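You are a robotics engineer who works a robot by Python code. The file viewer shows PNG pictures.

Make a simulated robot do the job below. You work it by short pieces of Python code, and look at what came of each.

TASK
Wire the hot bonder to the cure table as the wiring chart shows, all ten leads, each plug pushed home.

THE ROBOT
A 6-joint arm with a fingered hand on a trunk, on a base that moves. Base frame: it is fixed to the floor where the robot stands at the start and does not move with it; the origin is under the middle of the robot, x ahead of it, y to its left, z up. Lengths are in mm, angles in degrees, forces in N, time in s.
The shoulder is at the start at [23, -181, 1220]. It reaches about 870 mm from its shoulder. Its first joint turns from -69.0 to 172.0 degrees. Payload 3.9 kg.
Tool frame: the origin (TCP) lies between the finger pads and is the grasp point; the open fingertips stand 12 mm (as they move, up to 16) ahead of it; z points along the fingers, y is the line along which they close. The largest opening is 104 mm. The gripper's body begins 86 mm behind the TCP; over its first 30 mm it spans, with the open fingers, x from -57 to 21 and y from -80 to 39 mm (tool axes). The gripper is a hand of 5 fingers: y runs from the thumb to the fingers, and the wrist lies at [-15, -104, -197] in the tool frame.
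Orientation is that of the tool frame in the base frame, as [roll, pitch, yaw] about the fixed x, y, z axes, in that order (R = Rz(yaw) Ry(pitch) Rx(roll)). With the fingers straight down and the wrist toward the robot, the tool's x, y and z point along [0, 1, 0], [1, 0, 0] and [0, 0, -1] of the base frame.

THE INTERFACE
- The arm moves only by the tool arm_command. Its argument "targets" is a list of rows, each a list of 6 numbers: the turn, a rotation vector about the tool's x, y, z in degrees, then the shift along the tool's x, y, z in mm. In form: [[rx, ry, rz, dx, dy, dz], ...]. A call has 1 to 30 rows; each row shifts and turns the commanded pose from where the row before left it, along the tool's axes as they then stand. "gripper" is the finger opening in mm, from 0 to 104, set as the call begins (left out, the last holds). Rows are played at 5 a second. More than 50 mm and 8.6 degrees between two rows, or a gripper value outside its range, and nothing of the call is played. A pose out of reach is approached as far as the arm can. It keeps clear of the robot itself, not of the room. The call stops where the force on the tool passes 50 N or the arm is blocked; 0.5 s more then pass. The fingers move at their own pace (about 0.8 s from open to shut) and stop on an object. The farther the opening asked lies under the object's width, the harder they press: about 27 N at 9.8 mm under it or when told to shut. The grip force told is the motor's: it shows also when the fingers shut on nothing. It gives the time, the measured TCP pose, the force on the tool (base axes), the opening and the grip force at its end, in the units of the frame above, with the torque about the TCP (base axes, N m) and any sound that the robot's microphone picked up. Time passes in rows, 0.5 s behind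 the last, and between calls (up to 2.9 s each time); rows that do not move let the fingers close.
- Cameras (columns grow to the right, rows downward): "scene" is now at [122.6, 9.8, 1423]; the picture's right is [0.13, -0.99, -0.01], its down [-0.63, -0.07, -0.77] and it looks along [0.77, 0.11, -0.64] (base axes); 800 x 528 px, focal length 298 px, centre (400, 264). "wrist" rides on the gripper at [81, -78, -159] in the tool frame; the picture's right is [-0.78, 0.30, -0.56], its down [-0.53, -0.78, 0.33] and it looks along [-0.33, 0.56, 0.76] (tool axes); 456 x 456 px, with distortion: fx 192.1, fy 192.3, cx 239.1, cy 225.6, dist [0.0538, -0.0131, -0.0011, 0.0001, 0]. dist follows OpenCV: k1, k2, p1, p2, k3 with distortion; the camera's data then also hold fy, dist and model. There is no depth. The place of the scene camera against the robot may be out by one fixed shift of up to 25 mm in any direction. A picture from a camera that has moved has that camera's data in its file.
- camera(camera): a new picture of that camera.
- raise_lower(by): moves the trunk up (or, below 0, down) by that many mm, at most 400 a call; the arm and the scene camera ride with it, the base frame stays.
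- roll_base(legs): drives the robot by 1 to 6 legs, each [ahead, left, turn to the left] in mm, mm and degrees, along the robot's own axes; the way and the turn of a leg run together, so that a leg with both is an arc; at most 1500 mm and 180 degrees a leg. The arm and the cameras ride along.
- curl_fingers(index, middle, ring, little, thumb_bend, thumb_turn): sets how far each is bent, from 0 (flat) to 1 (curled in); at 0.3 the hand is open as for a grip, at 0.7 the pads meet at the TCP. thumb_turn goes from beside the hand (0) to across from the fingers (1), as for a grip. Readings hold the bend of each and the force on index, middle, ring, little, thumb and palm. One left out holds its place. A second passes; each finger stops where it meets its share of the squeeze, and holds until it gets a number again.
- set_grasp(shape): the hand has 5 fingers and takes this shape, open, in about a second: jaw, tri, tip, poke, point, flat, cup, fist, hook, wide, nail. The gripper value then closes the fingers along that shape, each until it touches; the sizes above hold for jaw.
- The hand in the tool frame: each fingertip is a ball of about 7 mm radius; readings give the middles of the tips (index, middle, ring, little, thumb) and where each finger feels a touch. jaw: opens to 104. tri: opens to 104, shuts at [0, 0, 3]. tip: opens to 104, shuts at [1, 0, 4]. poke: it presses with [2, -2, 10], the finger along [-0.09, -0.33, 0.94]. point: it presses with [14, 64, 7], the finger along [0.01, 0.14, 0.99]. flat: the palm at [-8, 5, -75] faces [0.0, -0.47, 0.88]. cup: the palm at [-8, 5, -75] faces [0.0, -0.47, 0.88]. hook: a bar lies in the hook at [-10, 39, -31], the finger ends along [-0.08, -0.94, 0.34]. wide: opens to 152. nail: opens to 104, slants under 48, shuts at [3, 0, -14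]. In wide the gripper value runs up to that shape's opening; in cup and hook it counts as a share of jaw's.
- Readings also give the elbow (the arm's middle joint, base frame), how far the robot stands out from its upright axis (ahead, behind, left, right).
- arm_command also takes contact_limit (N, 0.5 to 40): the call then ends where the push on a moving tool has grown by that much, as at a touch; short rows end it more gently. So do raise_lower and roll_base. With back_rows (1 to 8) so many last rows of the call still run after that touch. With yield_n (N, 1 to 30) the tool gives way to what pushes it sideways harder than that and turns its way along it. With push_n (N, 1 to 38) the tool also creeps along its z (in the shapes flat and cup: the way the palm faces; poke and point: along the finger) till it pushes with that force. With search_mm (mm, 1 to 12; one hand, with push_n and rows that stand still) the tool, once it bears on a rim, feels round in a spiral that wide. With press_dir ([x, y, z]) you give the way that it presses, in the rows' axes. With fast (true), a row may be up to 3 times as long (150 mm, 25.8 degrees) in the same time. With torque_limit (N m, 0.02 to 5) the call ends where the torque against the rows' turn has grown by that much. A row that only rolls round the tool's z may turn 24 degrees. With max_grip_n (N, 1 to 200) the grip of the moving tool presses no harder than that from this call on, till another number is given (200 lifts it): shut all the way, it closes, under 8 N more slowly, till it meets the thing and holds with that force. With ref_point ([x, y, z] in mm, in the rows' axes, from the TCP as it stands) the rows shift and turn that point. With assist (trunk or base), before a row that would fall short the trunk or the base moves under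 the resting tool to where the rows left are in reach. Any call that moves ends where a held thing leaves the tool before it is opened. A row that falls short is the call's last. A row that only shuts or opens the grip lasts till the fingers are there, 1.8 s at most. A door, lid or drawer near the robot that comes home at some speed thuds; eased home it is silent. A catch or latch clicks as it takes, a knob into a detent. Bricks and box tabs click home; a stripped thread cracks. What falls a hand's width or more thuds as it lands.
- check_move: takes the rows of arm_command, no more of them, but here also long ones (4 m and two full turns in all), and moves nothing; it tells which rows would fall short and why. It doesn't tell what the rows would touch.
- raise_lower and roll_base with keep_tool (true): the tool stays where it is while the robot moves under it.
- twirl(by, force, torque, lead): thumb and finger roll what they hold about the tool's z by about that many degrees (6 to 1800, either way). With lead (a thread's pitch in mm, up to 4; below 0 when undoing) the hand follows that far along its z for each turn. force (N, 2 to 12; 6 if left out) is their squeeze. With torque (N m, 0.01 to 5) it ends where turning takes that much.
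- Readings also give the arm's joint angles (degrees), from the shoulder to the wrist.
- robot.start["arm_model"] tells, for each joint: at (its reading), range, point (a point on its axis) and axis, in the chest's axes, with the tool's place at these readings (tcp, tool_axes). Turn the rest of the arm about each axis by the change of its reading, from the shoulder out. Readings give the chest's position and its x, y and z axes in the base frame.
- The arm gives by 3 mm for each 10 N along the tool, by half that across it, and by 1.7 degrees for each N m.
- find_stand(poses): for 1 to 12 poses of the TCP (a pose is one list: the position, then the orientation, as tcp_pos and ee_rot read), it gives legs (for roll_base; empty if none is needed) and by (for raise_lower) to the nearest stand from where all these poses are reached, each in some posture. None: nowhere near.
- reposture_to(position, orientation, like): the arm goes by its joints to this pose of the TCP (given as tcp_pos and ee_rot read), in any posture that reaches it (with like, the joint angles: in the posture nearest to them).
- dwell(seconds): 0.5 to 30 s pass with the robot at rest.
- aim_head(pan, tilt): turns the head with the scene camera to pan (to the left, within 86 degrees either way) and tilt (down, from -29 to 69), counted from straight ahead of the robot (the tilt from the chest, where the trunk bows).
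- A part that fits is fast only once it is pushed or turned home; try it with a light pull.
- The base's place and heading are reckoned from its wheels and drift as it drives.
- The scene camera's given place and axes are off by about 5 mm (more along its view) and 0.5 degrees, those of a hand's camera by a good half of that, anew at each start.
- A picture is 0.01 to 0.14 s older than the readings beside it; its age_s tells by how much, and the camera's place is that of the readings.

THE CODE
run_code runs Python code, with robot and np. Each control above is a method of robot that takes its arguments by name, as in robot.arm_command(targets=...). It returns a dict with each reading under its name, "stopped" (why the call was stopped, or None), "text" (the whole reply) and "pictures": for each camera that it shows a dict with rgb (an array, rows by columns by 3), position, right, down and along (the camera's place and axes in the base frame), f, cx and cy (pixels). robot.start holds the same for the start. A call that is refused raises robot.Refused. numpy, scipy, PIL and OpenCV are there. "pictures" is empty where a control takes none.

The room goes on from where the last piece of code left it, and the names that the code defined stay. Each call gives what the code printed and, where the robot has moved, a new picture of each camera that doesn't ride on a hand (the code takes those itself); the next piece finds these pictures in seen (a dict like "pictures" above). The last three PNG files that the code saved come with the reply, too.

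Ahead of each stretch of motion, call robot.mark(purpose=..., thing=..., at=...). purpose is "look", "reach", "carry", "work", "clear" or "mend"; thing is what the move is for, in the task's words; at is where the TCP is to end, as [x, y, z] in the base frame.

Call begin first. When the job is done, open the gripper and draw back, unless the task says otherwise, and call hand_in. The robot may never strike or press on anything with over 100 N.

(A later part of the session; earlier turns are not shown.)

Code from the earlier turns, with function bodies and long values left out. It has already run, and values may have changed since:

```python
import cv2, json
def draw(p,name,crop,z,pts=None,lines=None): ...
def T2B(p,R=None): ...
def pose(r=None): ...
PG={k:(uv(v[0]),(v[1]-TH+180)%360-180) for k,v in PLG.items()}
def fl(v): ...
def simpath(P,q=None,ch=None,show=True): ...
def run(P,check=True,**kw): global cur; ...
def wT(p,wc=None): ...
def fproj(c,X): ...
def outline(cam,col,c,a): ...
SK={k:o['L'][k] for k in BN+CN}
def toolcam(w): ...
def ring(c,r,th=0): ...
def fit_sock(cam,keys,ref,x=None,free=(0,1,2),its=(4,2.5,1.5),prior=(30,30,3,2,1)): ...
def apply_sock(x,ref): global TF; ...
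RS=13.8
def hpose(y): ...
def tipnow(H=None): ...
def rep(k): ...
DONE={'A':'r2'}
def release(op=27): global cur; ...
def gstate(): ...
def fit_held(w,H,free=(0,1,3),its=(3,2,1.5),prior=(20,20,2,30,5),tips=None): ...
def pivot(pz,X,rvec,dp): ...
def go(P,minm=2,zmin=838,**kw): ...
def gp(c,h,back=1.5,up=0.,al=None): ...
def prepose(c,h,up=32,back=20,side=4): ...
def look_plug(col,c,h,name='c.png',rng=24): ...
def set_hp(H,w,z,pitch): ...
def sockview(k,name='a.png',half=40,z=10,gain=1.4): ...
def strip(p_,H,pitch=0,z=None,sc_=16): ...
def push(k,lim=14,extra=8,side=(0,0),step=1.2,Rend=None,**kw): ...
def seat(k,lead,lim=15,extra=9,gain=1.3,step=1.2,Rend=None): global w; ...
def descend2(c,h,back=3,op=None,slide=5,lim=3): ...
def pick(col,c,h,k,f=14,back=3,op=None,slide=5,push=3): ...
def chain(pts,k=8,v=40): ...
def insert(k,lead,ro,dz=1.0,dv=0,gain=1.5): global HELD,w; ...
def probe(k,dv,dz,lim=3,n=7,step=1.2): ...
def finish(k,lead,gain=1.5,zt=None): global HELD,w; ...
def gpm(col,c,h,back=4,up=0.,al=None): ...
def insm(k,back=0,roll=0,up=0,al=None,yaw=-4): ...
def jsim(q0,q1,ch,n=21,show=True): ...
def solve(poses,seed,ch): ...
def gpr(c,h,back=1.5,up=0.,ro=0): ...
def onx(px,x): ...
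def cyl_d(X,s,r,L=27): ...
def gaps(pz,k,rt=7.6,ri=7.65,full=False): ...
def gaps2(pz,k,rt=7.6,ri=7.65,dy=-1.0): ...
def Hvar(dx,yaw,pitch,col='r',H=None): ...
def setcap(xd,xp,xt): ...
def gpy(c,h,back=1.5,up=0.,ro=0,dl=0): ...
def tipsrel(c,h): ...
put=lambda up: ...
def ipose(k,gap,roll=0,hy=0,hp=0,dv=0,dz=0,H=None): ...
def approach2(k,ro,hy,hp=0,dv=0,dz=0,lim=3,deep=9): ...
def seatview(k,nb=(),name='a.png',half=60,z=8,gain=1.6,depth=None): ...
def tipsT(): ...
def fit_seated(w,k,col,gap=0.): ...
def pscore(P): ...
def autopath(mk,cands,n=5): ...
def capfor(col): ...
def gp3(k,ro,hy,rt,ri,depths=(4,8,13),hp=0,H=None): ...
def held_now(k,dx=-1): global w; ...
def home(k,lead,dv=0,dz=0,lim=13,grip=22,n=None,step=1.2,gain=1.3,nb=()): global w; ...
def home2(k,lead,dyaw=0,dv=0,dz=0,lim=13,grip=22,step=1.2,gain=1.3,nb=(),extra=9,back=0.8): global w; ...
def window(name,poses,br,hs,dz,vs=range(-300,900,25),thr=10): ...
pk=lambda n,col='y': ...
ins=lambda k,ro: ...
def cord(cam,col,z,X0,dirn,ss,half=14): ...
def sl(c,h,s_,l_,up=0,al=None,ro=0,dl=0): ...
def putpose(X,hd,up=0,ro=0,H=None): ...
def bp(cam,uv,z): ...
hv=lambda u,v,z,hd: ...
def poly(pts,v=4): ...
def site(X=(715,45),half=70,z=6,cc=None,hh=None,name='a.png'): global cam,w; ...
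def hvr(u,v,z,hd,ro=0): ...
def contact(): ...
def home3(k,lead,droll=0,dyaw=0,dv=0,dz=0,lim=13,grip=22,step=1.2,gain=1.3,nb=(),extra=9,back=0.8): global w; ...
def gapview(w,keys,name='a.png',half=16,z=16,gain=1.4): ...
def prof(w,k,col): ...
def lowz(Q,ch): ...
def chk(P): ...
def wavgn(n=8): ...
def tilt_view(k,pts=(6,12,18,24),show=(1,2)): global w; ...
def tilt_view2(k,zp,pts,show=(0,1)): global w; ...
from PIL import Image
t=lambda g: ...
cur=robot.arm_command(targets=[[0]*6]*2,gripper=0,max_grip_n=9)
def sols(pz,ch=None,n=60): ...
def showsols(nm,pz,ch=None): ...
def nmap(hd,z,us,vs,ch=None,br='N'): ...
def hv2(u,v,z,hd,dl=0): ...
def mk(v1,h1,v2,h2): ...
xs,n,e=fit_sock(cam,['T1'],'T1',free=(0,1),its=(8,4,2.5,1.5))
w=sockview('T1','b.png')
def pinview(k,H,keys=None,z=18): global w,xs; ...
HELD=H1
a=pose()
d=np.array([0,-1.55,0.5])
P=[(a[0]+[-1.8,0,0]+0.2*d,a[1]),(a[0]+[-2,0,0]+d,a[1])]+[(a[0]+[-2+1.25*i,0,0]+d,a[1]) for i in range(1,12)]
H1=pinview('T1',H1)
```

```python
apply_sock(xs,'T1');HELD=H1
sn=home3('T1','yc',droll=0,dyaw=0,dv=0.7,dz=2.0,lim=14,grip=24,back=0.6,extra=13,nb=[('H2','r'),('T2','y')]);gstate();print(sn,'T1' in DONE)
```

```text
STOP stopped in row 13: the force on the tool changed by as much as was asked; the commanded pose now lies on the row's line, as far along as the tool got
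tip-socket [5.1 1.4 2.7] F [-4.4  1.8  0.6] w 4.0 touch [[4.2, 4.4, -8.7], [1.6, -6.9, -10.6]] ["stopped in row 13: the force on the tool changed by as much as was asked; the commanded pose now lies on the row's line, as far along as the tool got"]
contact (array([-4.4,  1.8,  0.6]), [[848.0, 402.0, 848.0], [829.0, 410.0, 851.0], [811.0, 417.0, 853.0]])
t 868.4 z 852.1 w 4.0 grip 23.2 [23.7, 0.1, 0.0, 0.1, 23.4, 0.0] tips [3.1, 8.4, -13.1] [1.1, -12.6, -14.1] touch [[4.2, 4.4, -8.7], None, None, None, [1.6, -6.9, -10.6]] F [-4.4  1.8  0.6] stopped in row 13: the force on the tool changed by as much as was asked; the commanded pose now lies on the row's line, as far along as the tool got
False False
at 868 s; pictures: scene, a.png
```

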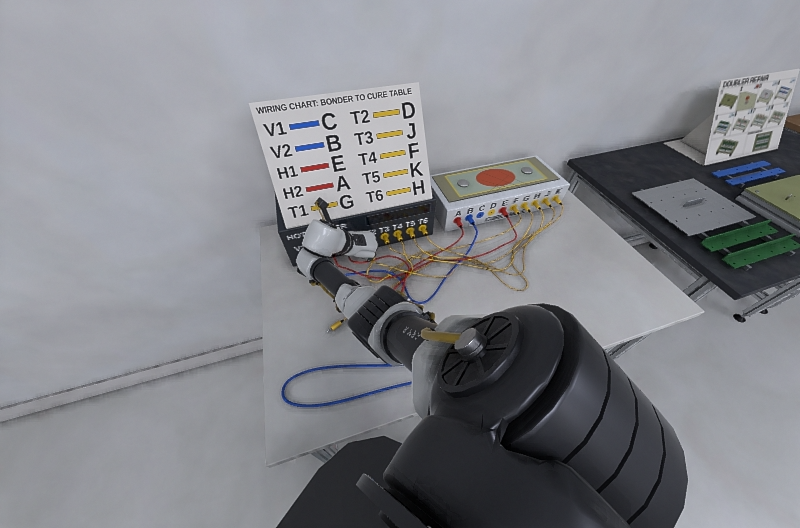

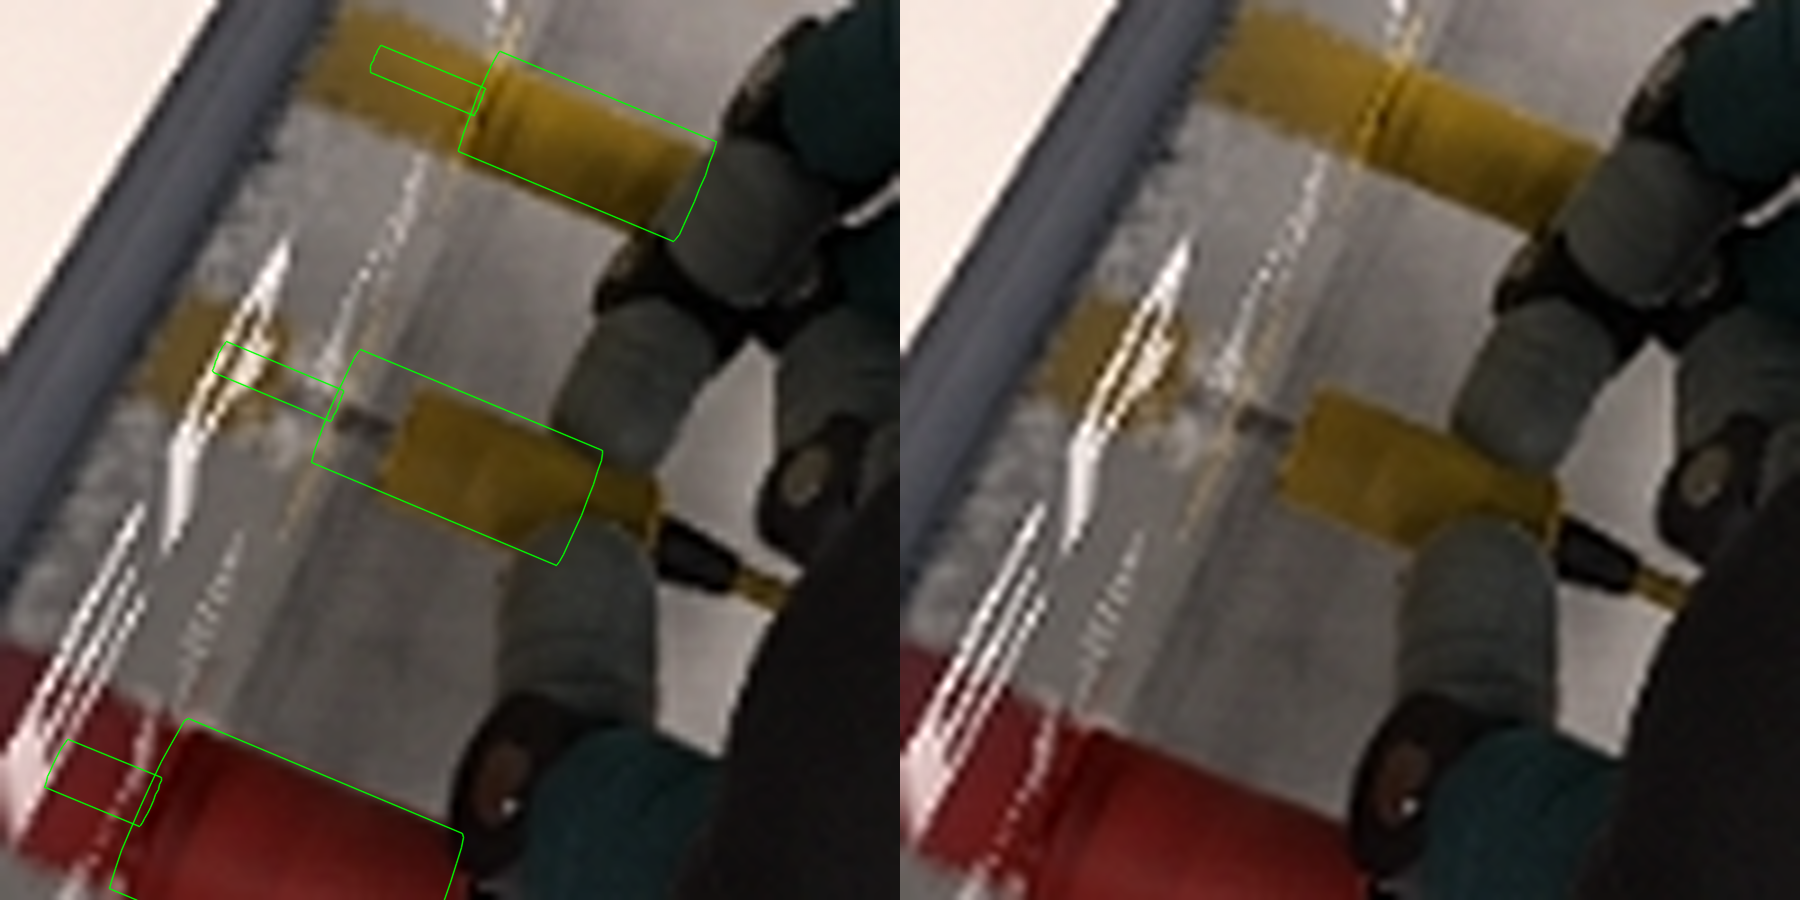

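```python
HELD,y1,e1,_=fit_held(w,HELD);print(y1.round(1),e1,(tipnow()-SK['T1']).round(1))
a=pose();X=SK['T1'];P=[pivot(a,X,[0,0,-1*f],[-1.6*f,1.0*f,1.4*f]) for f in (0.5,1)];run(P);gstate();print(cur['moment'])
w=seatview('T1',[('H2','r'),('T2','y')],half=50,z=9,gain=1.3,depth=6)
for k,cl,g in [('H2','r',0),('T2','y',0),('T3','y',0),('T1','y',6)]: fit_seated(w,k,cl,g)
```

```text
[ 2.7  1.8 12.7 -0.8  9. ] 0.10429048482285452 [5.7 1.3 1.6]
t 869.2 z 854.1 w 3.8 grip 23.7 [24.1, 0.0, 0.0, 0.0, 22.6, 0.1] tips [3.1, 8.4, -13.1] [3.4, -11.0, -14.3] touch [[5.2, 5.6, -8.1], None, None, None, [3.0, -6.8, -9.6]] F [-0.4 -2.1 -2.8] None
[0.01, 0.05, -0.02]
H2 centre [-16.   -0.8   0.2] yaw,pitch [2.2 0.1] 0.07
T2 centre [-13.3   0.2  -0. ] yaw,pitch [-0.2 -0. ] 0.06
T3 centre [-15.9   0.3   0.2] yaw,pitch [0.3 0. ] 0.16
T1 centre [-21.6   0.2   0.2] yaw,pitch [-2.  -0.1] 0.1
at 869 s; pictures: scene, a.png
```

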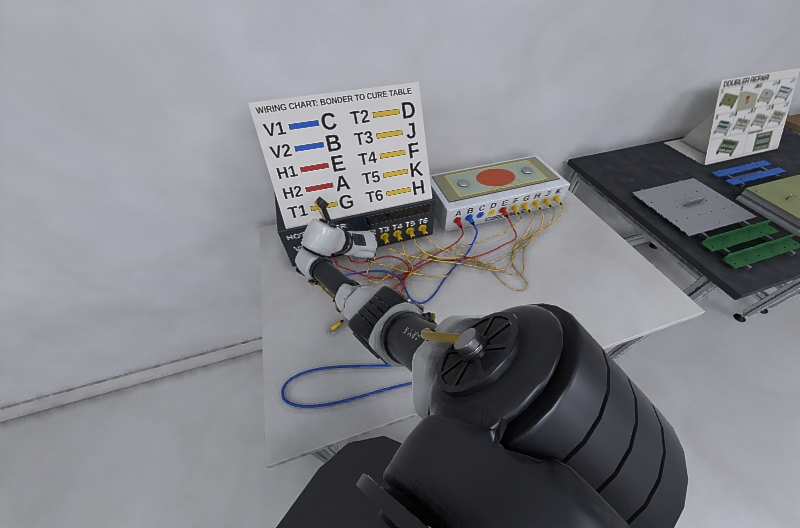

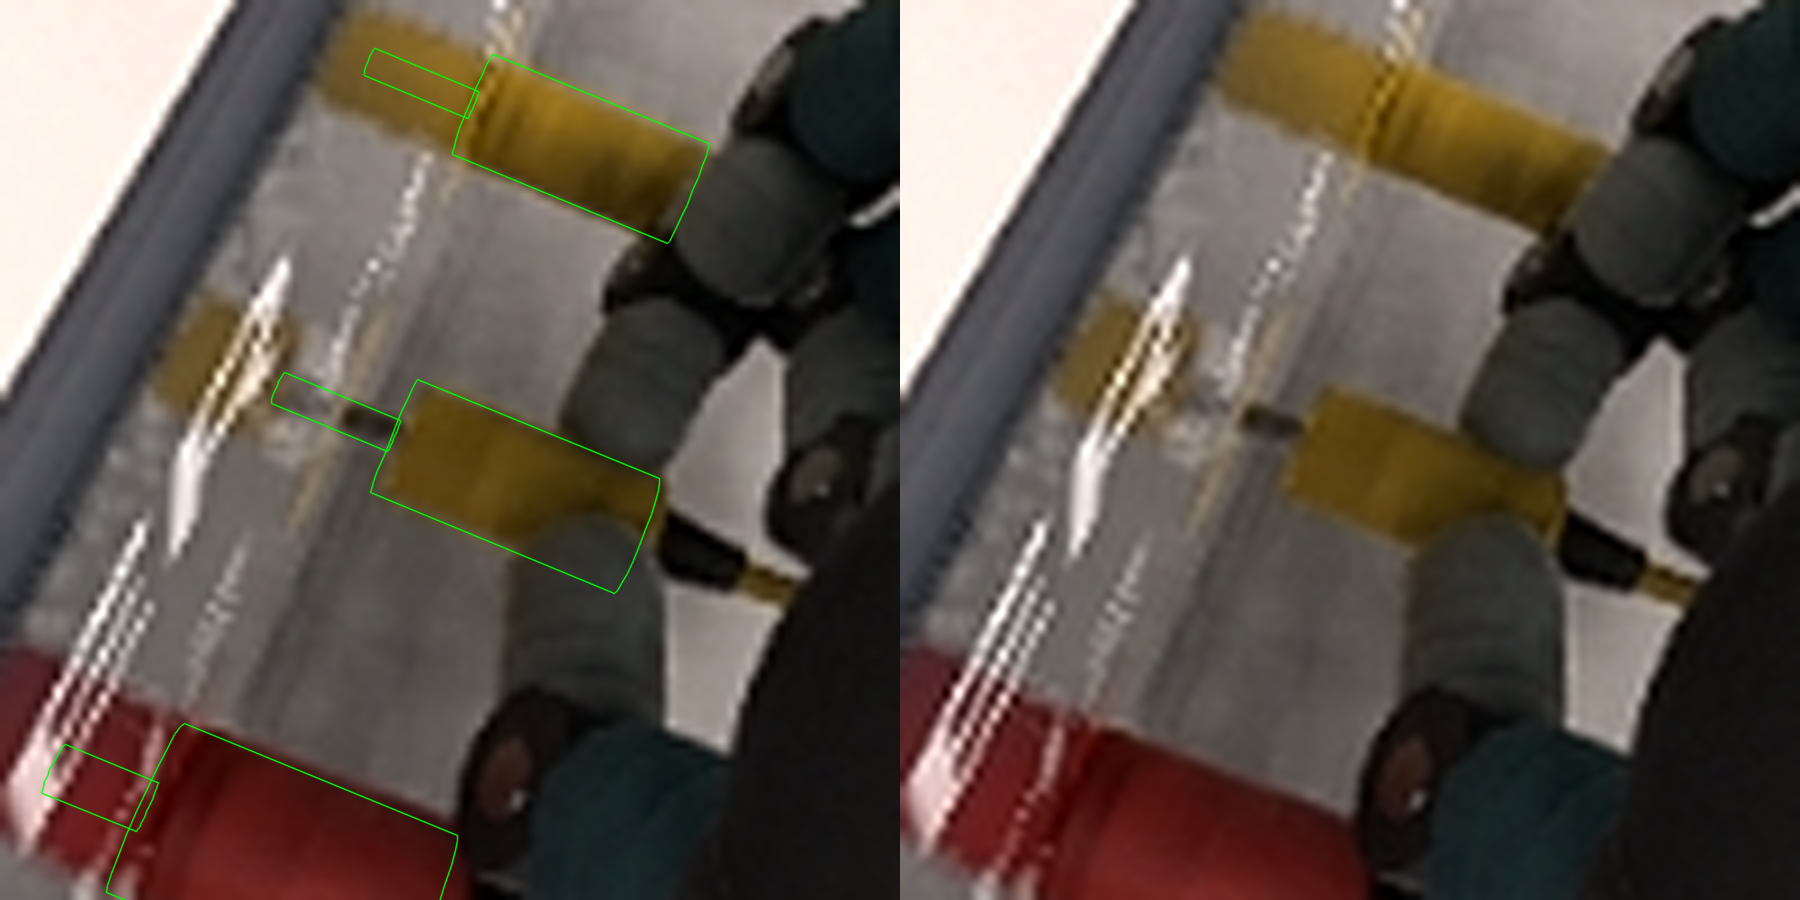

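```python
sn=home3('T1','yc',droll=0,dyaw=0,dv=0.2,dz=-0.3,lim=19,grip=26,back=-1.0,extra=12,nb=[('H2','r'),('T2','y')]);gstate();print(sn,'T1' in DONE)
```

```text
STOP stopped in row 14: the force on the tool changed by as much as was asked; the commanded pose now lies on the row's line, as far along as the tool got
tip-socket [ 9.6 -0.1  4.1] F [-7.4 -0.6  0.9] w 3.8 touch [[4.0, 5.2, -8.9], [1.5, -5.5, -10.3]] ["stopped in row 14: the force on the tool changed by as much as was asked; the commanded pose now lies on the row's line, as far along as the tool got"]
contact (array([-7.4, -0.6,  0.9]), [[858.0, 416.0, 864.0], [838.0, 415.0, 867.0], [818.0, 413.0, 869.0]])
t 872.5 z 853.8 w 3.8 grip 26.1 [25.6, 0.0, 0.0, 0.0, 26.3, 0.0] tips [3.1, 8.4, -13.1] [1.0, -10.6, -15.3] touch [[4.0, 5.2, -8.9], None, None, None, [1.5, -5.5, -10.3]] F [-7.4 -0.6  0.9] stopped in row 14: the force on the tool changed by as much as was asked; the commanded pose now lies on the row's line, as far along as the tool got
False False
at 872 s; pictures: scene, a.png
```

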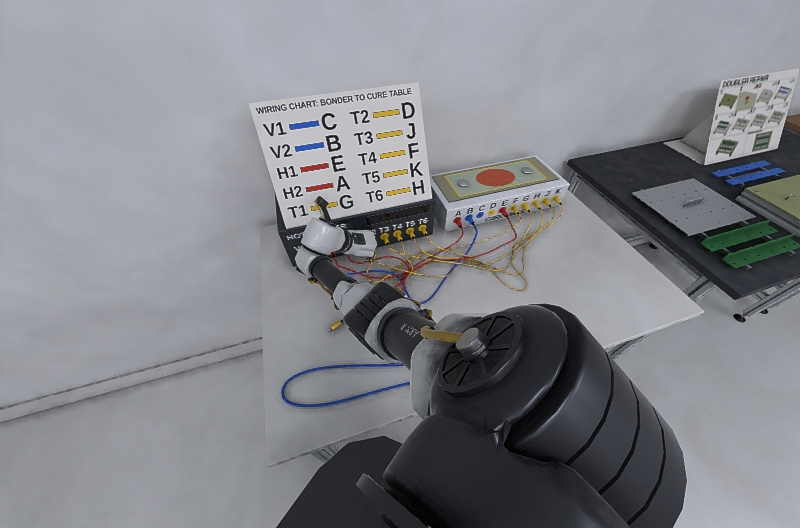

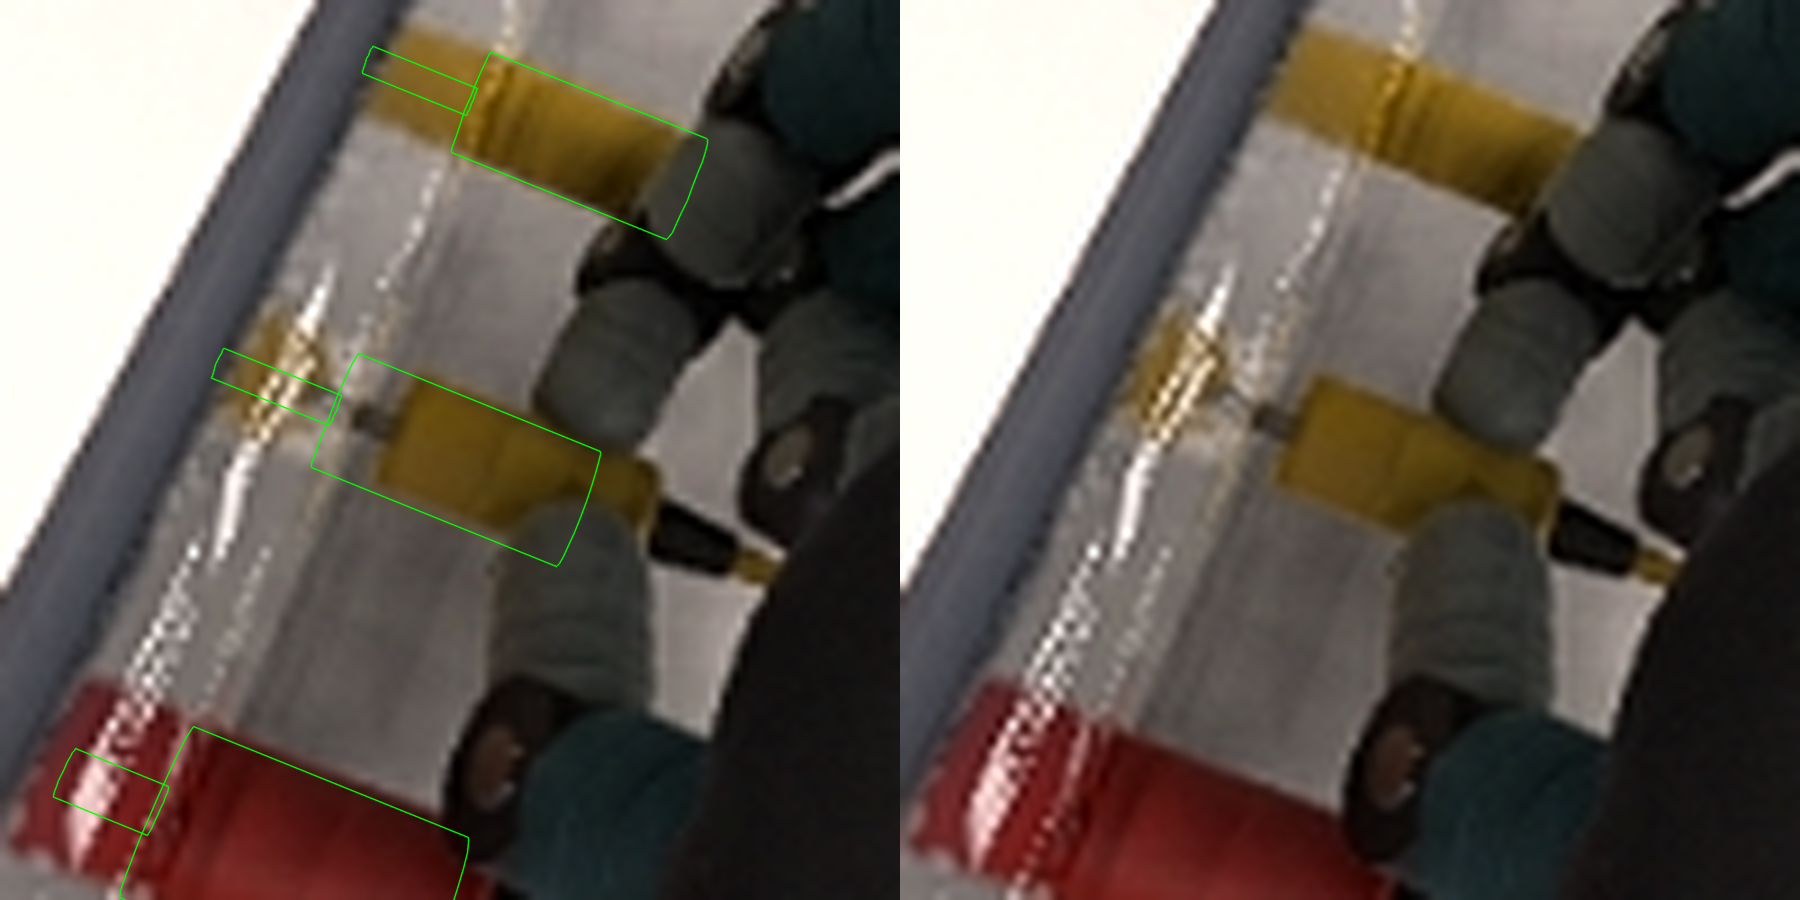

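```python
HELD,y1,e1,_=fit_held(w,HELD);print(y1.round(1),e1,(tipnow()-SK['T1']).round(1))
sn=home3('T1','yc',droll=0,dyaw=0,dv=0.3,dz=0.4,lim=16,grip=27,back=0,step=1.0,extra=10,nb=[('H2','r'),('T2','y')]);gstate();print(sn,'T1' in DONE)
```

```text
[ 1.   1.8 12.7 -0.1  9. ] 0.144503869650066 [6.4 0.6 3.5]
STOP stopped in row 15: the force on the tool changed by as much as was asked; the commanded pose now lies on the row's line, as far along as the tool got
tip-socket [11.1  0.6  4.7] F [-5.7 -1.5  1.8] w 3.8 touch [[3.5, 4.4, -8.8], [1.2, -6.2, -11.0]] ["stopped in row 15: the force on the tool changed by as much as was asked; the commanded pose now lies on the row's line, as far along as the tool got"]
contact (array([-5.7, -1.5,  1.8]), [[861.0, 417.0, 857.0], [843.0, 412.0, 863.0], [825.0, 407.0, 869.0]])
t 876.0 z 854.1 w 3.8 grip 26.4 [27.6, 0.1, 0.0, 0.0, 29.5, 0.0] tips [3.1, 8.4, -13.1] [-0.9, -10.7, -14.8] touch [[3.5, 4.4, -8.8], None, None, None, [1.2, -6.2, -11.0]] F [-5.7 -1.5  1.8] stopped in row 15: the force on the tool changed by as much as was asked; the commanded pose now lies on the row's line, as far along as the tool got
False False
at 876 s; pictures: scene, a.png
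```

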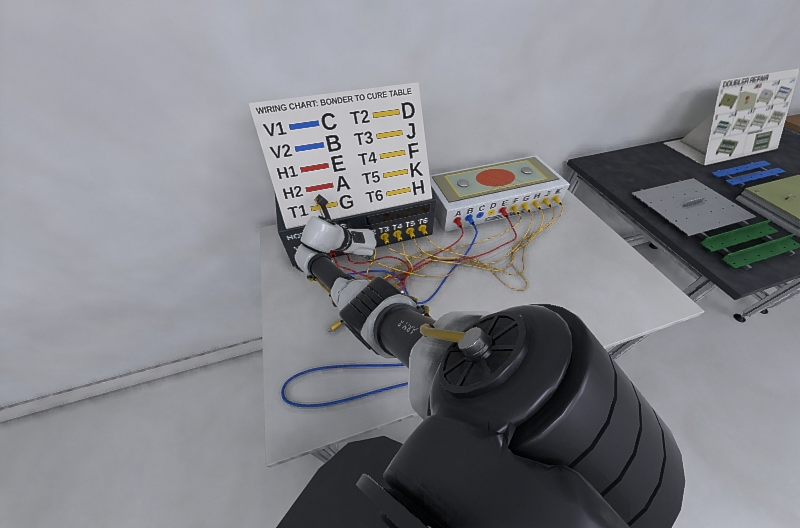

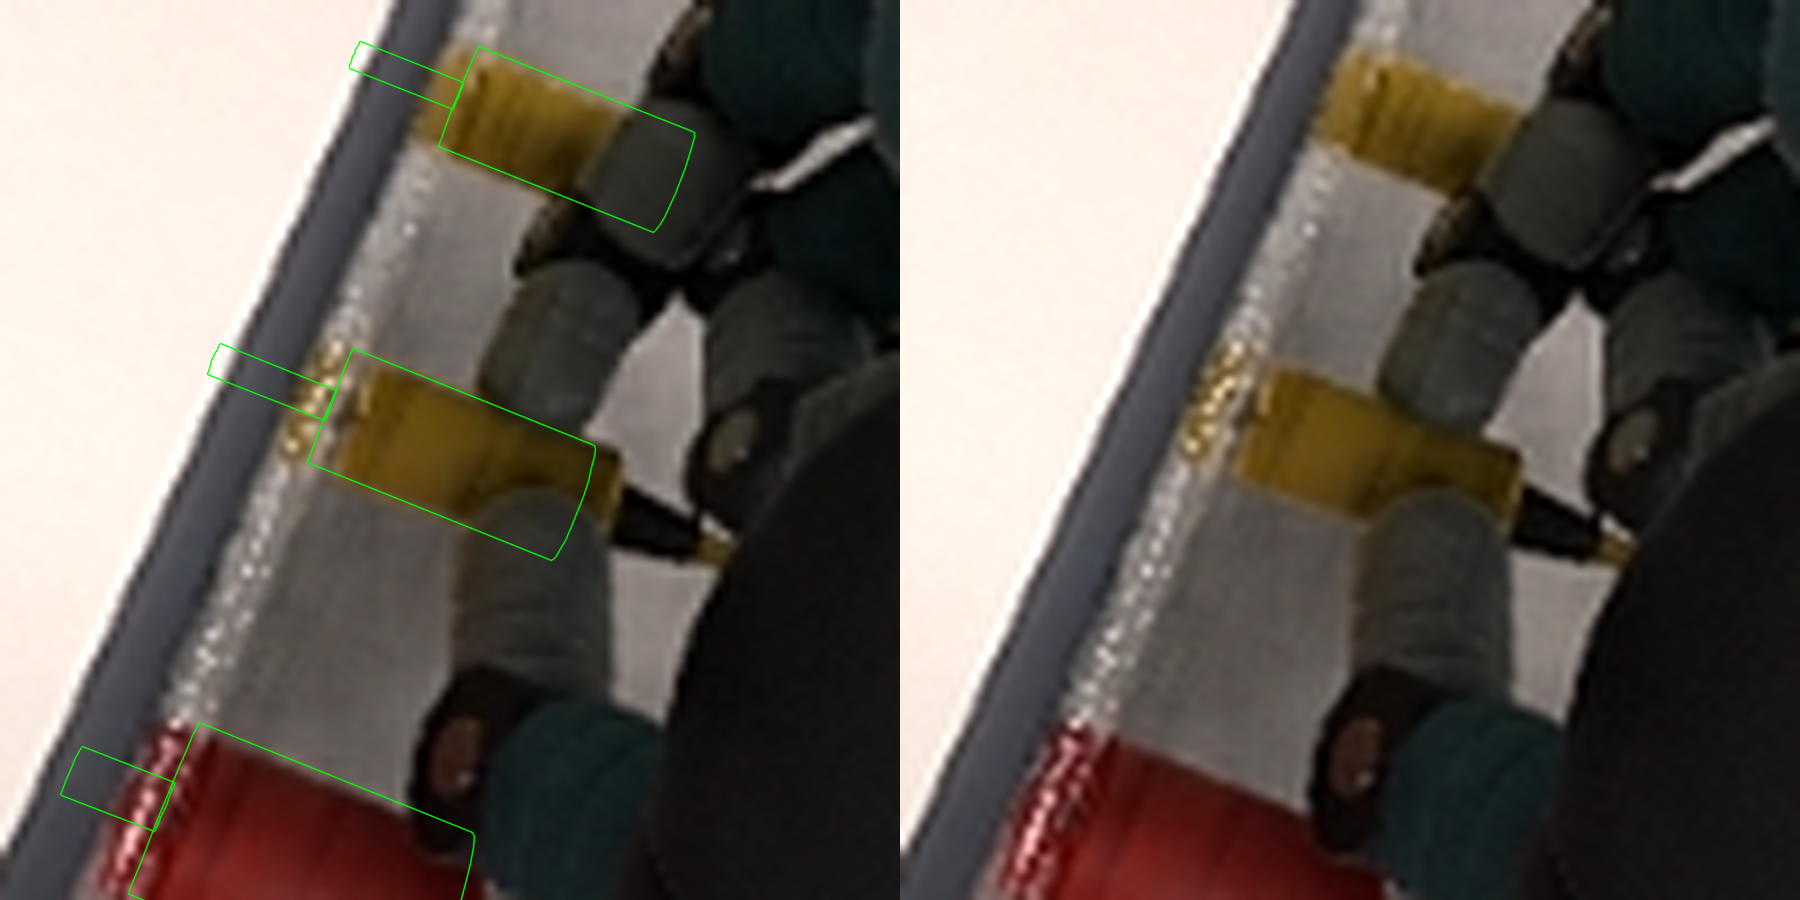

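```python
HELD,y1,e1,_=fit_held(w,HELD);print(y1.round(1),e1,(tipnow()-SK['T1']).round(1));print(simpath([pose(),(pose()[0]+[4,0,0],pose()[1])])[1]['clear'])
sn=home3('T1','yc',droll=0.7,dyaw=0,dv=-0.3,dz=0.6,lim=18,grip=27,back=0,step=1.0,extra=9,nb=[('H2','r'),('T2','y')]);gstate();print(sn,'T1' in DONE)
```

```text
[-1.   2.  12.7  0.9  9. ] 0.13559913615623032 [9.7 1.9 3.9]
{'n': 2, 'err': np.float64(0.0), 'margin': [103.0, 41.0, 30.0, 135.0, 42.0, 39.0], 'clear': 12, 'sigma': 43, 'step': 3, 'zmin': 854, 'qend': [39.0, 18.0, 32.0, -29.0, -72.0, 133.0]}
12
STOP stopped in row 14: the force on the tool changed by as much as was asked; the commanded pose now lies on the row's line, as far along as the tool got
tip-socket [12.5  0.2  2.6] F [-9.1 -0.2  4.5] w 4.0 touch [[4.3, 4.7, -9.4], [0.8, -5.8, -10.5]] ['heard: snap', "stopped in row 14: the force on the tool changed by as much as was asked; the commanded pose now lies on the row's line, as far along as the tool got"]
contact (array([-9.1, -0.2,  4.5]), [[863.0, 410.0, 848.0], [845.0, 409.0, 856.0], [827.0, 409.0, 865.0]])
pull: from 9.1 to 4.3 moved -2.3 of 7.3
tip-socket [10.2  0.7  3.3] F [ 4.3 -0.8  2.7] w 3.7 touch [[5.0, 5.3, -8.9], [1.9, -6.4, -10.6]] []
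holds True
t 880.2 z 853.9 w 3.7 grip 27.4 [27.9, 0.1, 0.0, 0.0, 28.6, 0.0] tips [3.1, 8.4, -13.1] [0.6, -10.8, -15.0] touch [[5.0, 5.3, -8.9], None, None, None, [1.9, -6.4, -10.6]] F [ 4.3 -0.8  2.7] None
True True
at 880 s; pictures: scene, a.png
```

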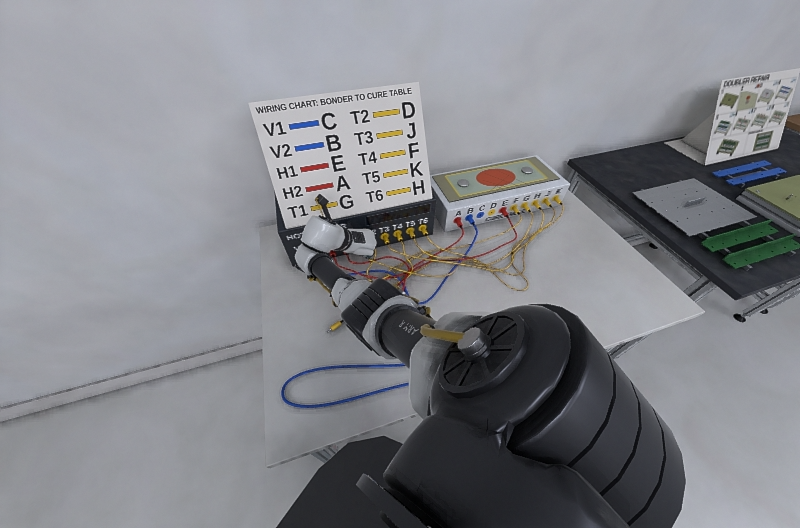

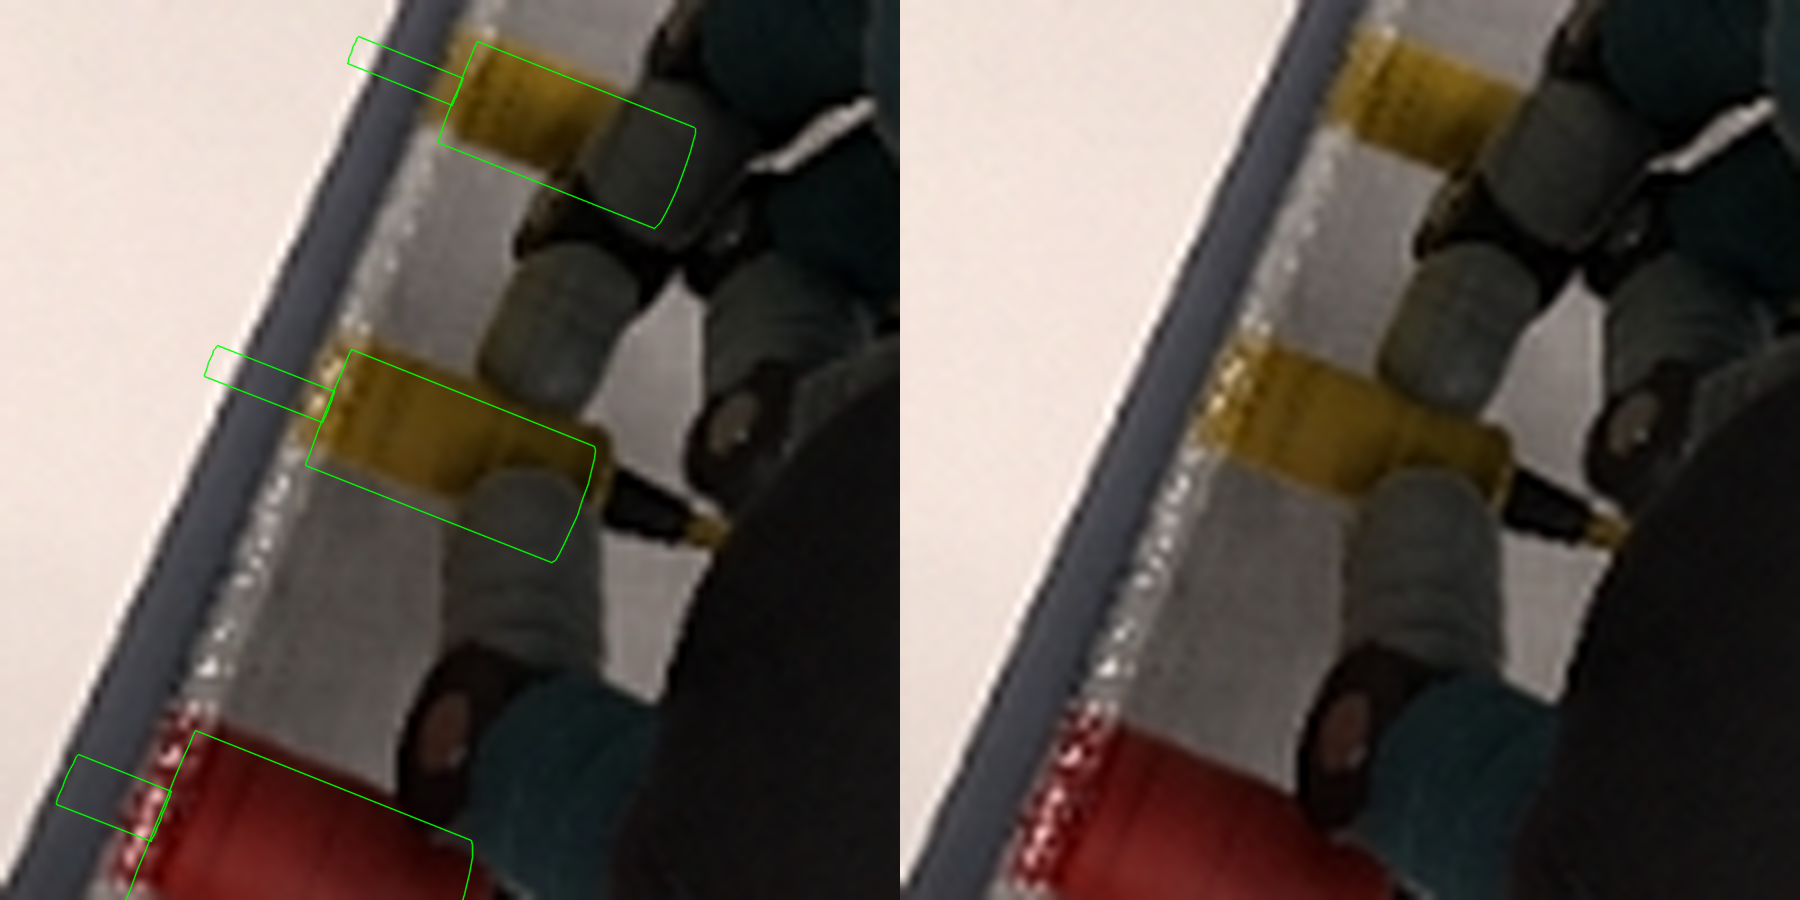

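```python
c,h=PG['ya2'];release(9);gstate()
a=pose();up=(a[0]+[-18,0,36],a[1])
def mk(u1,v1,h1):
    return chain([(a[0]+[-1.5,0,0],a[1]),(a[0]+[-4,0,14],a[1]),up,hv(u1,v1,92,h1),hv(660,500,66,98),prepose(c,h,32,24)])
P=autopath(mk,[(u1,v1,h1) for u1 in (720,745) for v1 in (450,480) for h1 in (45,60)]);print(chk(P))
robot.mark(purpose='reach',thing='free plug of the yellow lead in T2',at=fl(T2B(gp(c,h,9)[0])))
ok=go(P,gripper=9);print(ok);gstate()
try: c,h=look_plug('y',c,h)
except Exception as e: print(e)
w=wavgn(6);gapview(w,['V2','H1','H2','T1','T2','T3'])
```

```text
t 881.0 z 854.1 w 8.6 grip 0.1 [2.5, 0.1, 0.0, 0.1, 4.0, 0.0] tips [4.4, 10.9, -13.1] [1.3, -12.8, -15.1] touch [[0.7, 34.8, -15.5], None, None, None, [-2.9, -41.6, -15.7]] F [ 2.7 -0.8  2.1] None
(720, 450, 45) 17 [49.0, 42.0, 39.0, 120.0, 31.0, 43.0] sg 64 cl 35 err 0.0 step 15
(720, 450, 60) 17 [49.0, 42.0, 39.0, 120.0, 31.0, 43.0] sg 64 cl 35 err 0.0 step 15
(720, 480, 45) 17 [49.0, 41.0, 39.0, 120.0, 31.0, 43.0] sg 64 cl 35 err 0.0 step 15
(720, 480, 60) 17 [49.0, 42.0, 39.0, 120.0, 31.0, 43.0] sg 64 cl 35 err 0.0 step 14
(745, 450, 45) 17 [49.0, 42.0, 39.0, 120.0, 31.0, 43.0] sg 64 cl 35 err 0.0 step 15
(True, 'every row is in reach\nfingertips at the last pose, as now bent (base frame): [[512.0, 645.0, 858.0], [520.0, 611.0, 891.0], [528.0, 595.0, 891.0], [534.0, 584.0')
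{'n': 17, 'err': np.float64(0.0), 'margin': [49.0, 42.0, 39.0, 120.0, 31.0, 43.0], 'clear': 35, 'sigma': 64, 'step': 15, 'zmin': 845, 'qend': [-16.0, 36.0, 103.0, 44.0, -40.0, 29.0]}
True
t 885.4 z 845.8 w 10.7 grip 0.1 [0.0, 0.0, 0.0, 0.0, 0.1, 0.0] tips [3.5, 12.2, -13.0] [1.9, -12.0, -15.3] touch None F [ 0.  -1.1  0.3] None
plug [621.2 534.7 826.8] 113.2 res 0.15 frac 1.0 moved [-6.3  2.9]
T3 out of view [476 220]
at 885 s; pictures: scene, c.png, a.png
```

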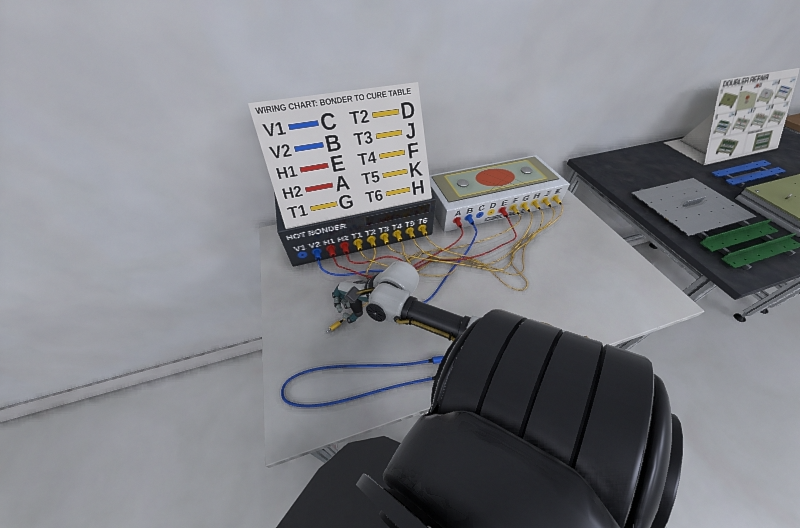

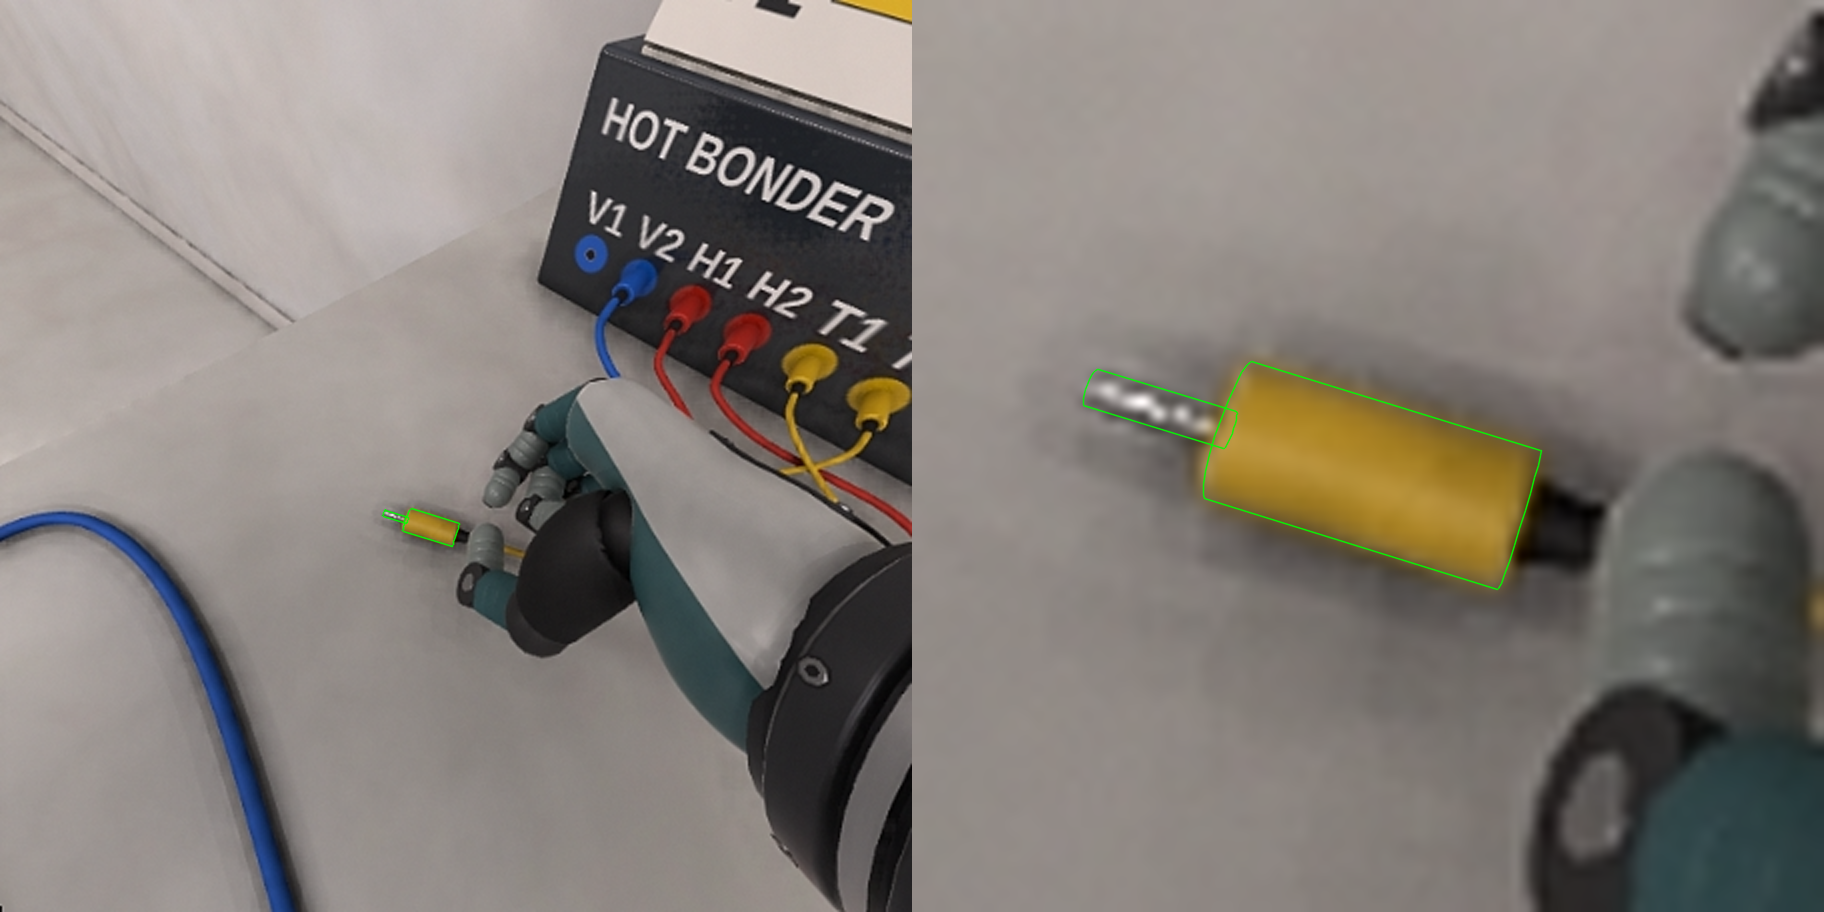

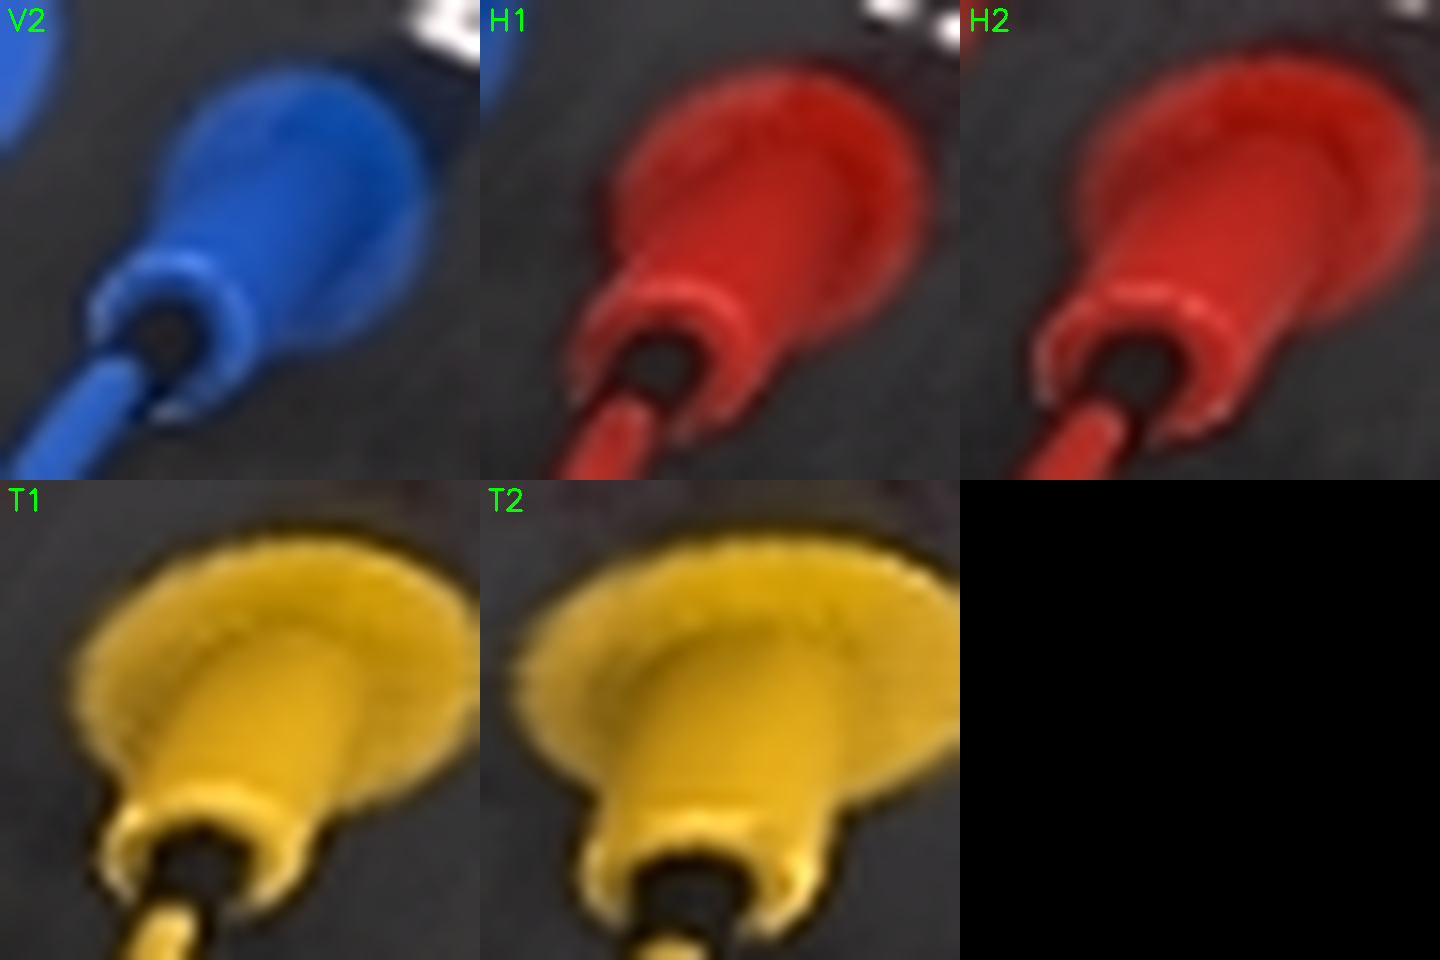

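```python
descend2(c,h,back=9.8,op=19)
c,h=look_plug('y',c,h,rng=3);tipsrel(c,h)
vs=list(range(840,180,-60));us=list(range(720,400,-40))
for hds in [(115,70,30),(0,-30,-60)]:
    M=[nmap(hd,50,us,vs) for hd in hds];print(hds);print('   '.join('     '+''.join(f'{v:4d}' for v in vs) for _ in hds))
    for r in zip(*M): print('   '.join(r))
```

```text
STOP stopped in row 8: the force on the tool changed by as much as was asked; the commanded pose now lies on the row's line, as far along as the tool got
down: err (array([-0.4,  0.6,  0.8]), array([-0.1,  0.2, -0.1])) tips z [826.5 828.3] [[-3.3, 20.1, -8.1], None, None, None, [-2.1, -20.0, -8.0]] [-0.1 -0.8  0.4]
plug [619.5 535.2 826.8] 113.7 res 0.21 frac 0.99 moved [-1.7  0.4]
tips z [6.7 8.5] l [-17.5  16.2] s [ -9.4 -10.6]
(115, 70, 30)
      840 780 720 660 600 540 480 420 360 300 240         840 780 720 660 600 540 480 420 360 300 240         840 780 720 660 600 540 480 420 360 300 240
 720   54  73  78  78  74  67  57  49  46  45  33    720   48  63  72  78  82  84  82  73  56  34   .    720    .   .  66  82  89  92  94  94  93  90  75
 680   76  84  86  84  78  68  55  41  33  39  38    680   59  67  73  79  83  85  83  73  51  22   .    680    .  53  78  88  91  93  94  94  92  81  63
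 640   83  89  90  87  80  69  53  33  15   .   .    640    .  68  73  78  82  84  83  70  44  16   .    640    .   .   .  90  91  92  92  92  89  74  52
 600   87  92  92  88  82  71  53  28   .   .   .    600    .   .  70  75  79  82  81  66  37   .   .    600    .   .   .   .  90  90  90  89  86  69  44
 560    .  93  93  89  82  74  56   .  14   .   .    560    .   .   .  71  76  79  77  60  34   .   .    560    .   .   .   .   .  86  86  86  85  68  42
 520    .   .  92  88  82  75  61   .   .   .   .    520    .   .   .   .  70  74  72  55  33   .   .    520    .   .   .   .   .   .  82  83  83  69   .
 480    .   .  90  86  80  75  68   .   .   .   .    480    .   .   .   .   .  69  66  50   .   .   .    480    .   .   .   .   .   .  76  78  79  72   .
 440    .   .   .  84  78  74  74   .   .   .   .    440    .   .   .   .   .   .  58  42   .   .   .    440    .   .   .   .   .   .   .  71  73  72   .
(0, -30, -60)
      840 780 720 660 600 540 480 420 360 300 240         840 780 720 660 600 540 480 420 360 300 240         840 780 720 660 600 540 480 420 360 300 240
 720    .   .   .  40  70  87  96  99  97  92  83    720    .   .   .   .   .   .  61  74  80  80  75    720    .   .   .   .   .   .   .   .   .   .   .
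 680    .   .   .  64  85  97 103 103  98  89  77    680    .   .   .   .   .  65  82  91  93  88  79    680    .   .   .   .   .   .   .   .   .   .   .
 640    .   .  49  77  94 104 107 104  97  85  71    640    .   .   .   .   .  82   .   .   .  89  77    640    .   .   .   .   .   .   .   .   .   .   .
 600    .   .   .   .  99 107 108 104  95  82  65    600    .   .   .   .   .   .   .   .   .   .   .    600    .   .   .   .   .   .   .   .   .   .   .
 560    .   .   .   .   . 108 106 102  94  80  62    560    .   .   .   .   .   .   .   .   .   .   .    560    .   .   .   .   .   .   .   .   .   .   .
 520    .   .   .   .   .   . 103  99  93  81  62    520    .   .   .   .   .   .   .   .   .   .   .    520    .   .   .   .   .   .   .   .   .   .   .
 480    .   .   .   .   .   .   .  95  92  83  65    480    .   .   .   .   .   .   .   .   .   .   .    480    .   .   .   .   .   .   .   .   .   .   .
 440    .   .   .   .   .   .   .  91  89  85  71    440    .   .   .   .   .   .   .   .   .   .   .    440    .   .   .   .   .   .   .   .   .   .   .
at 888 s; pictures: scene, c.png
```

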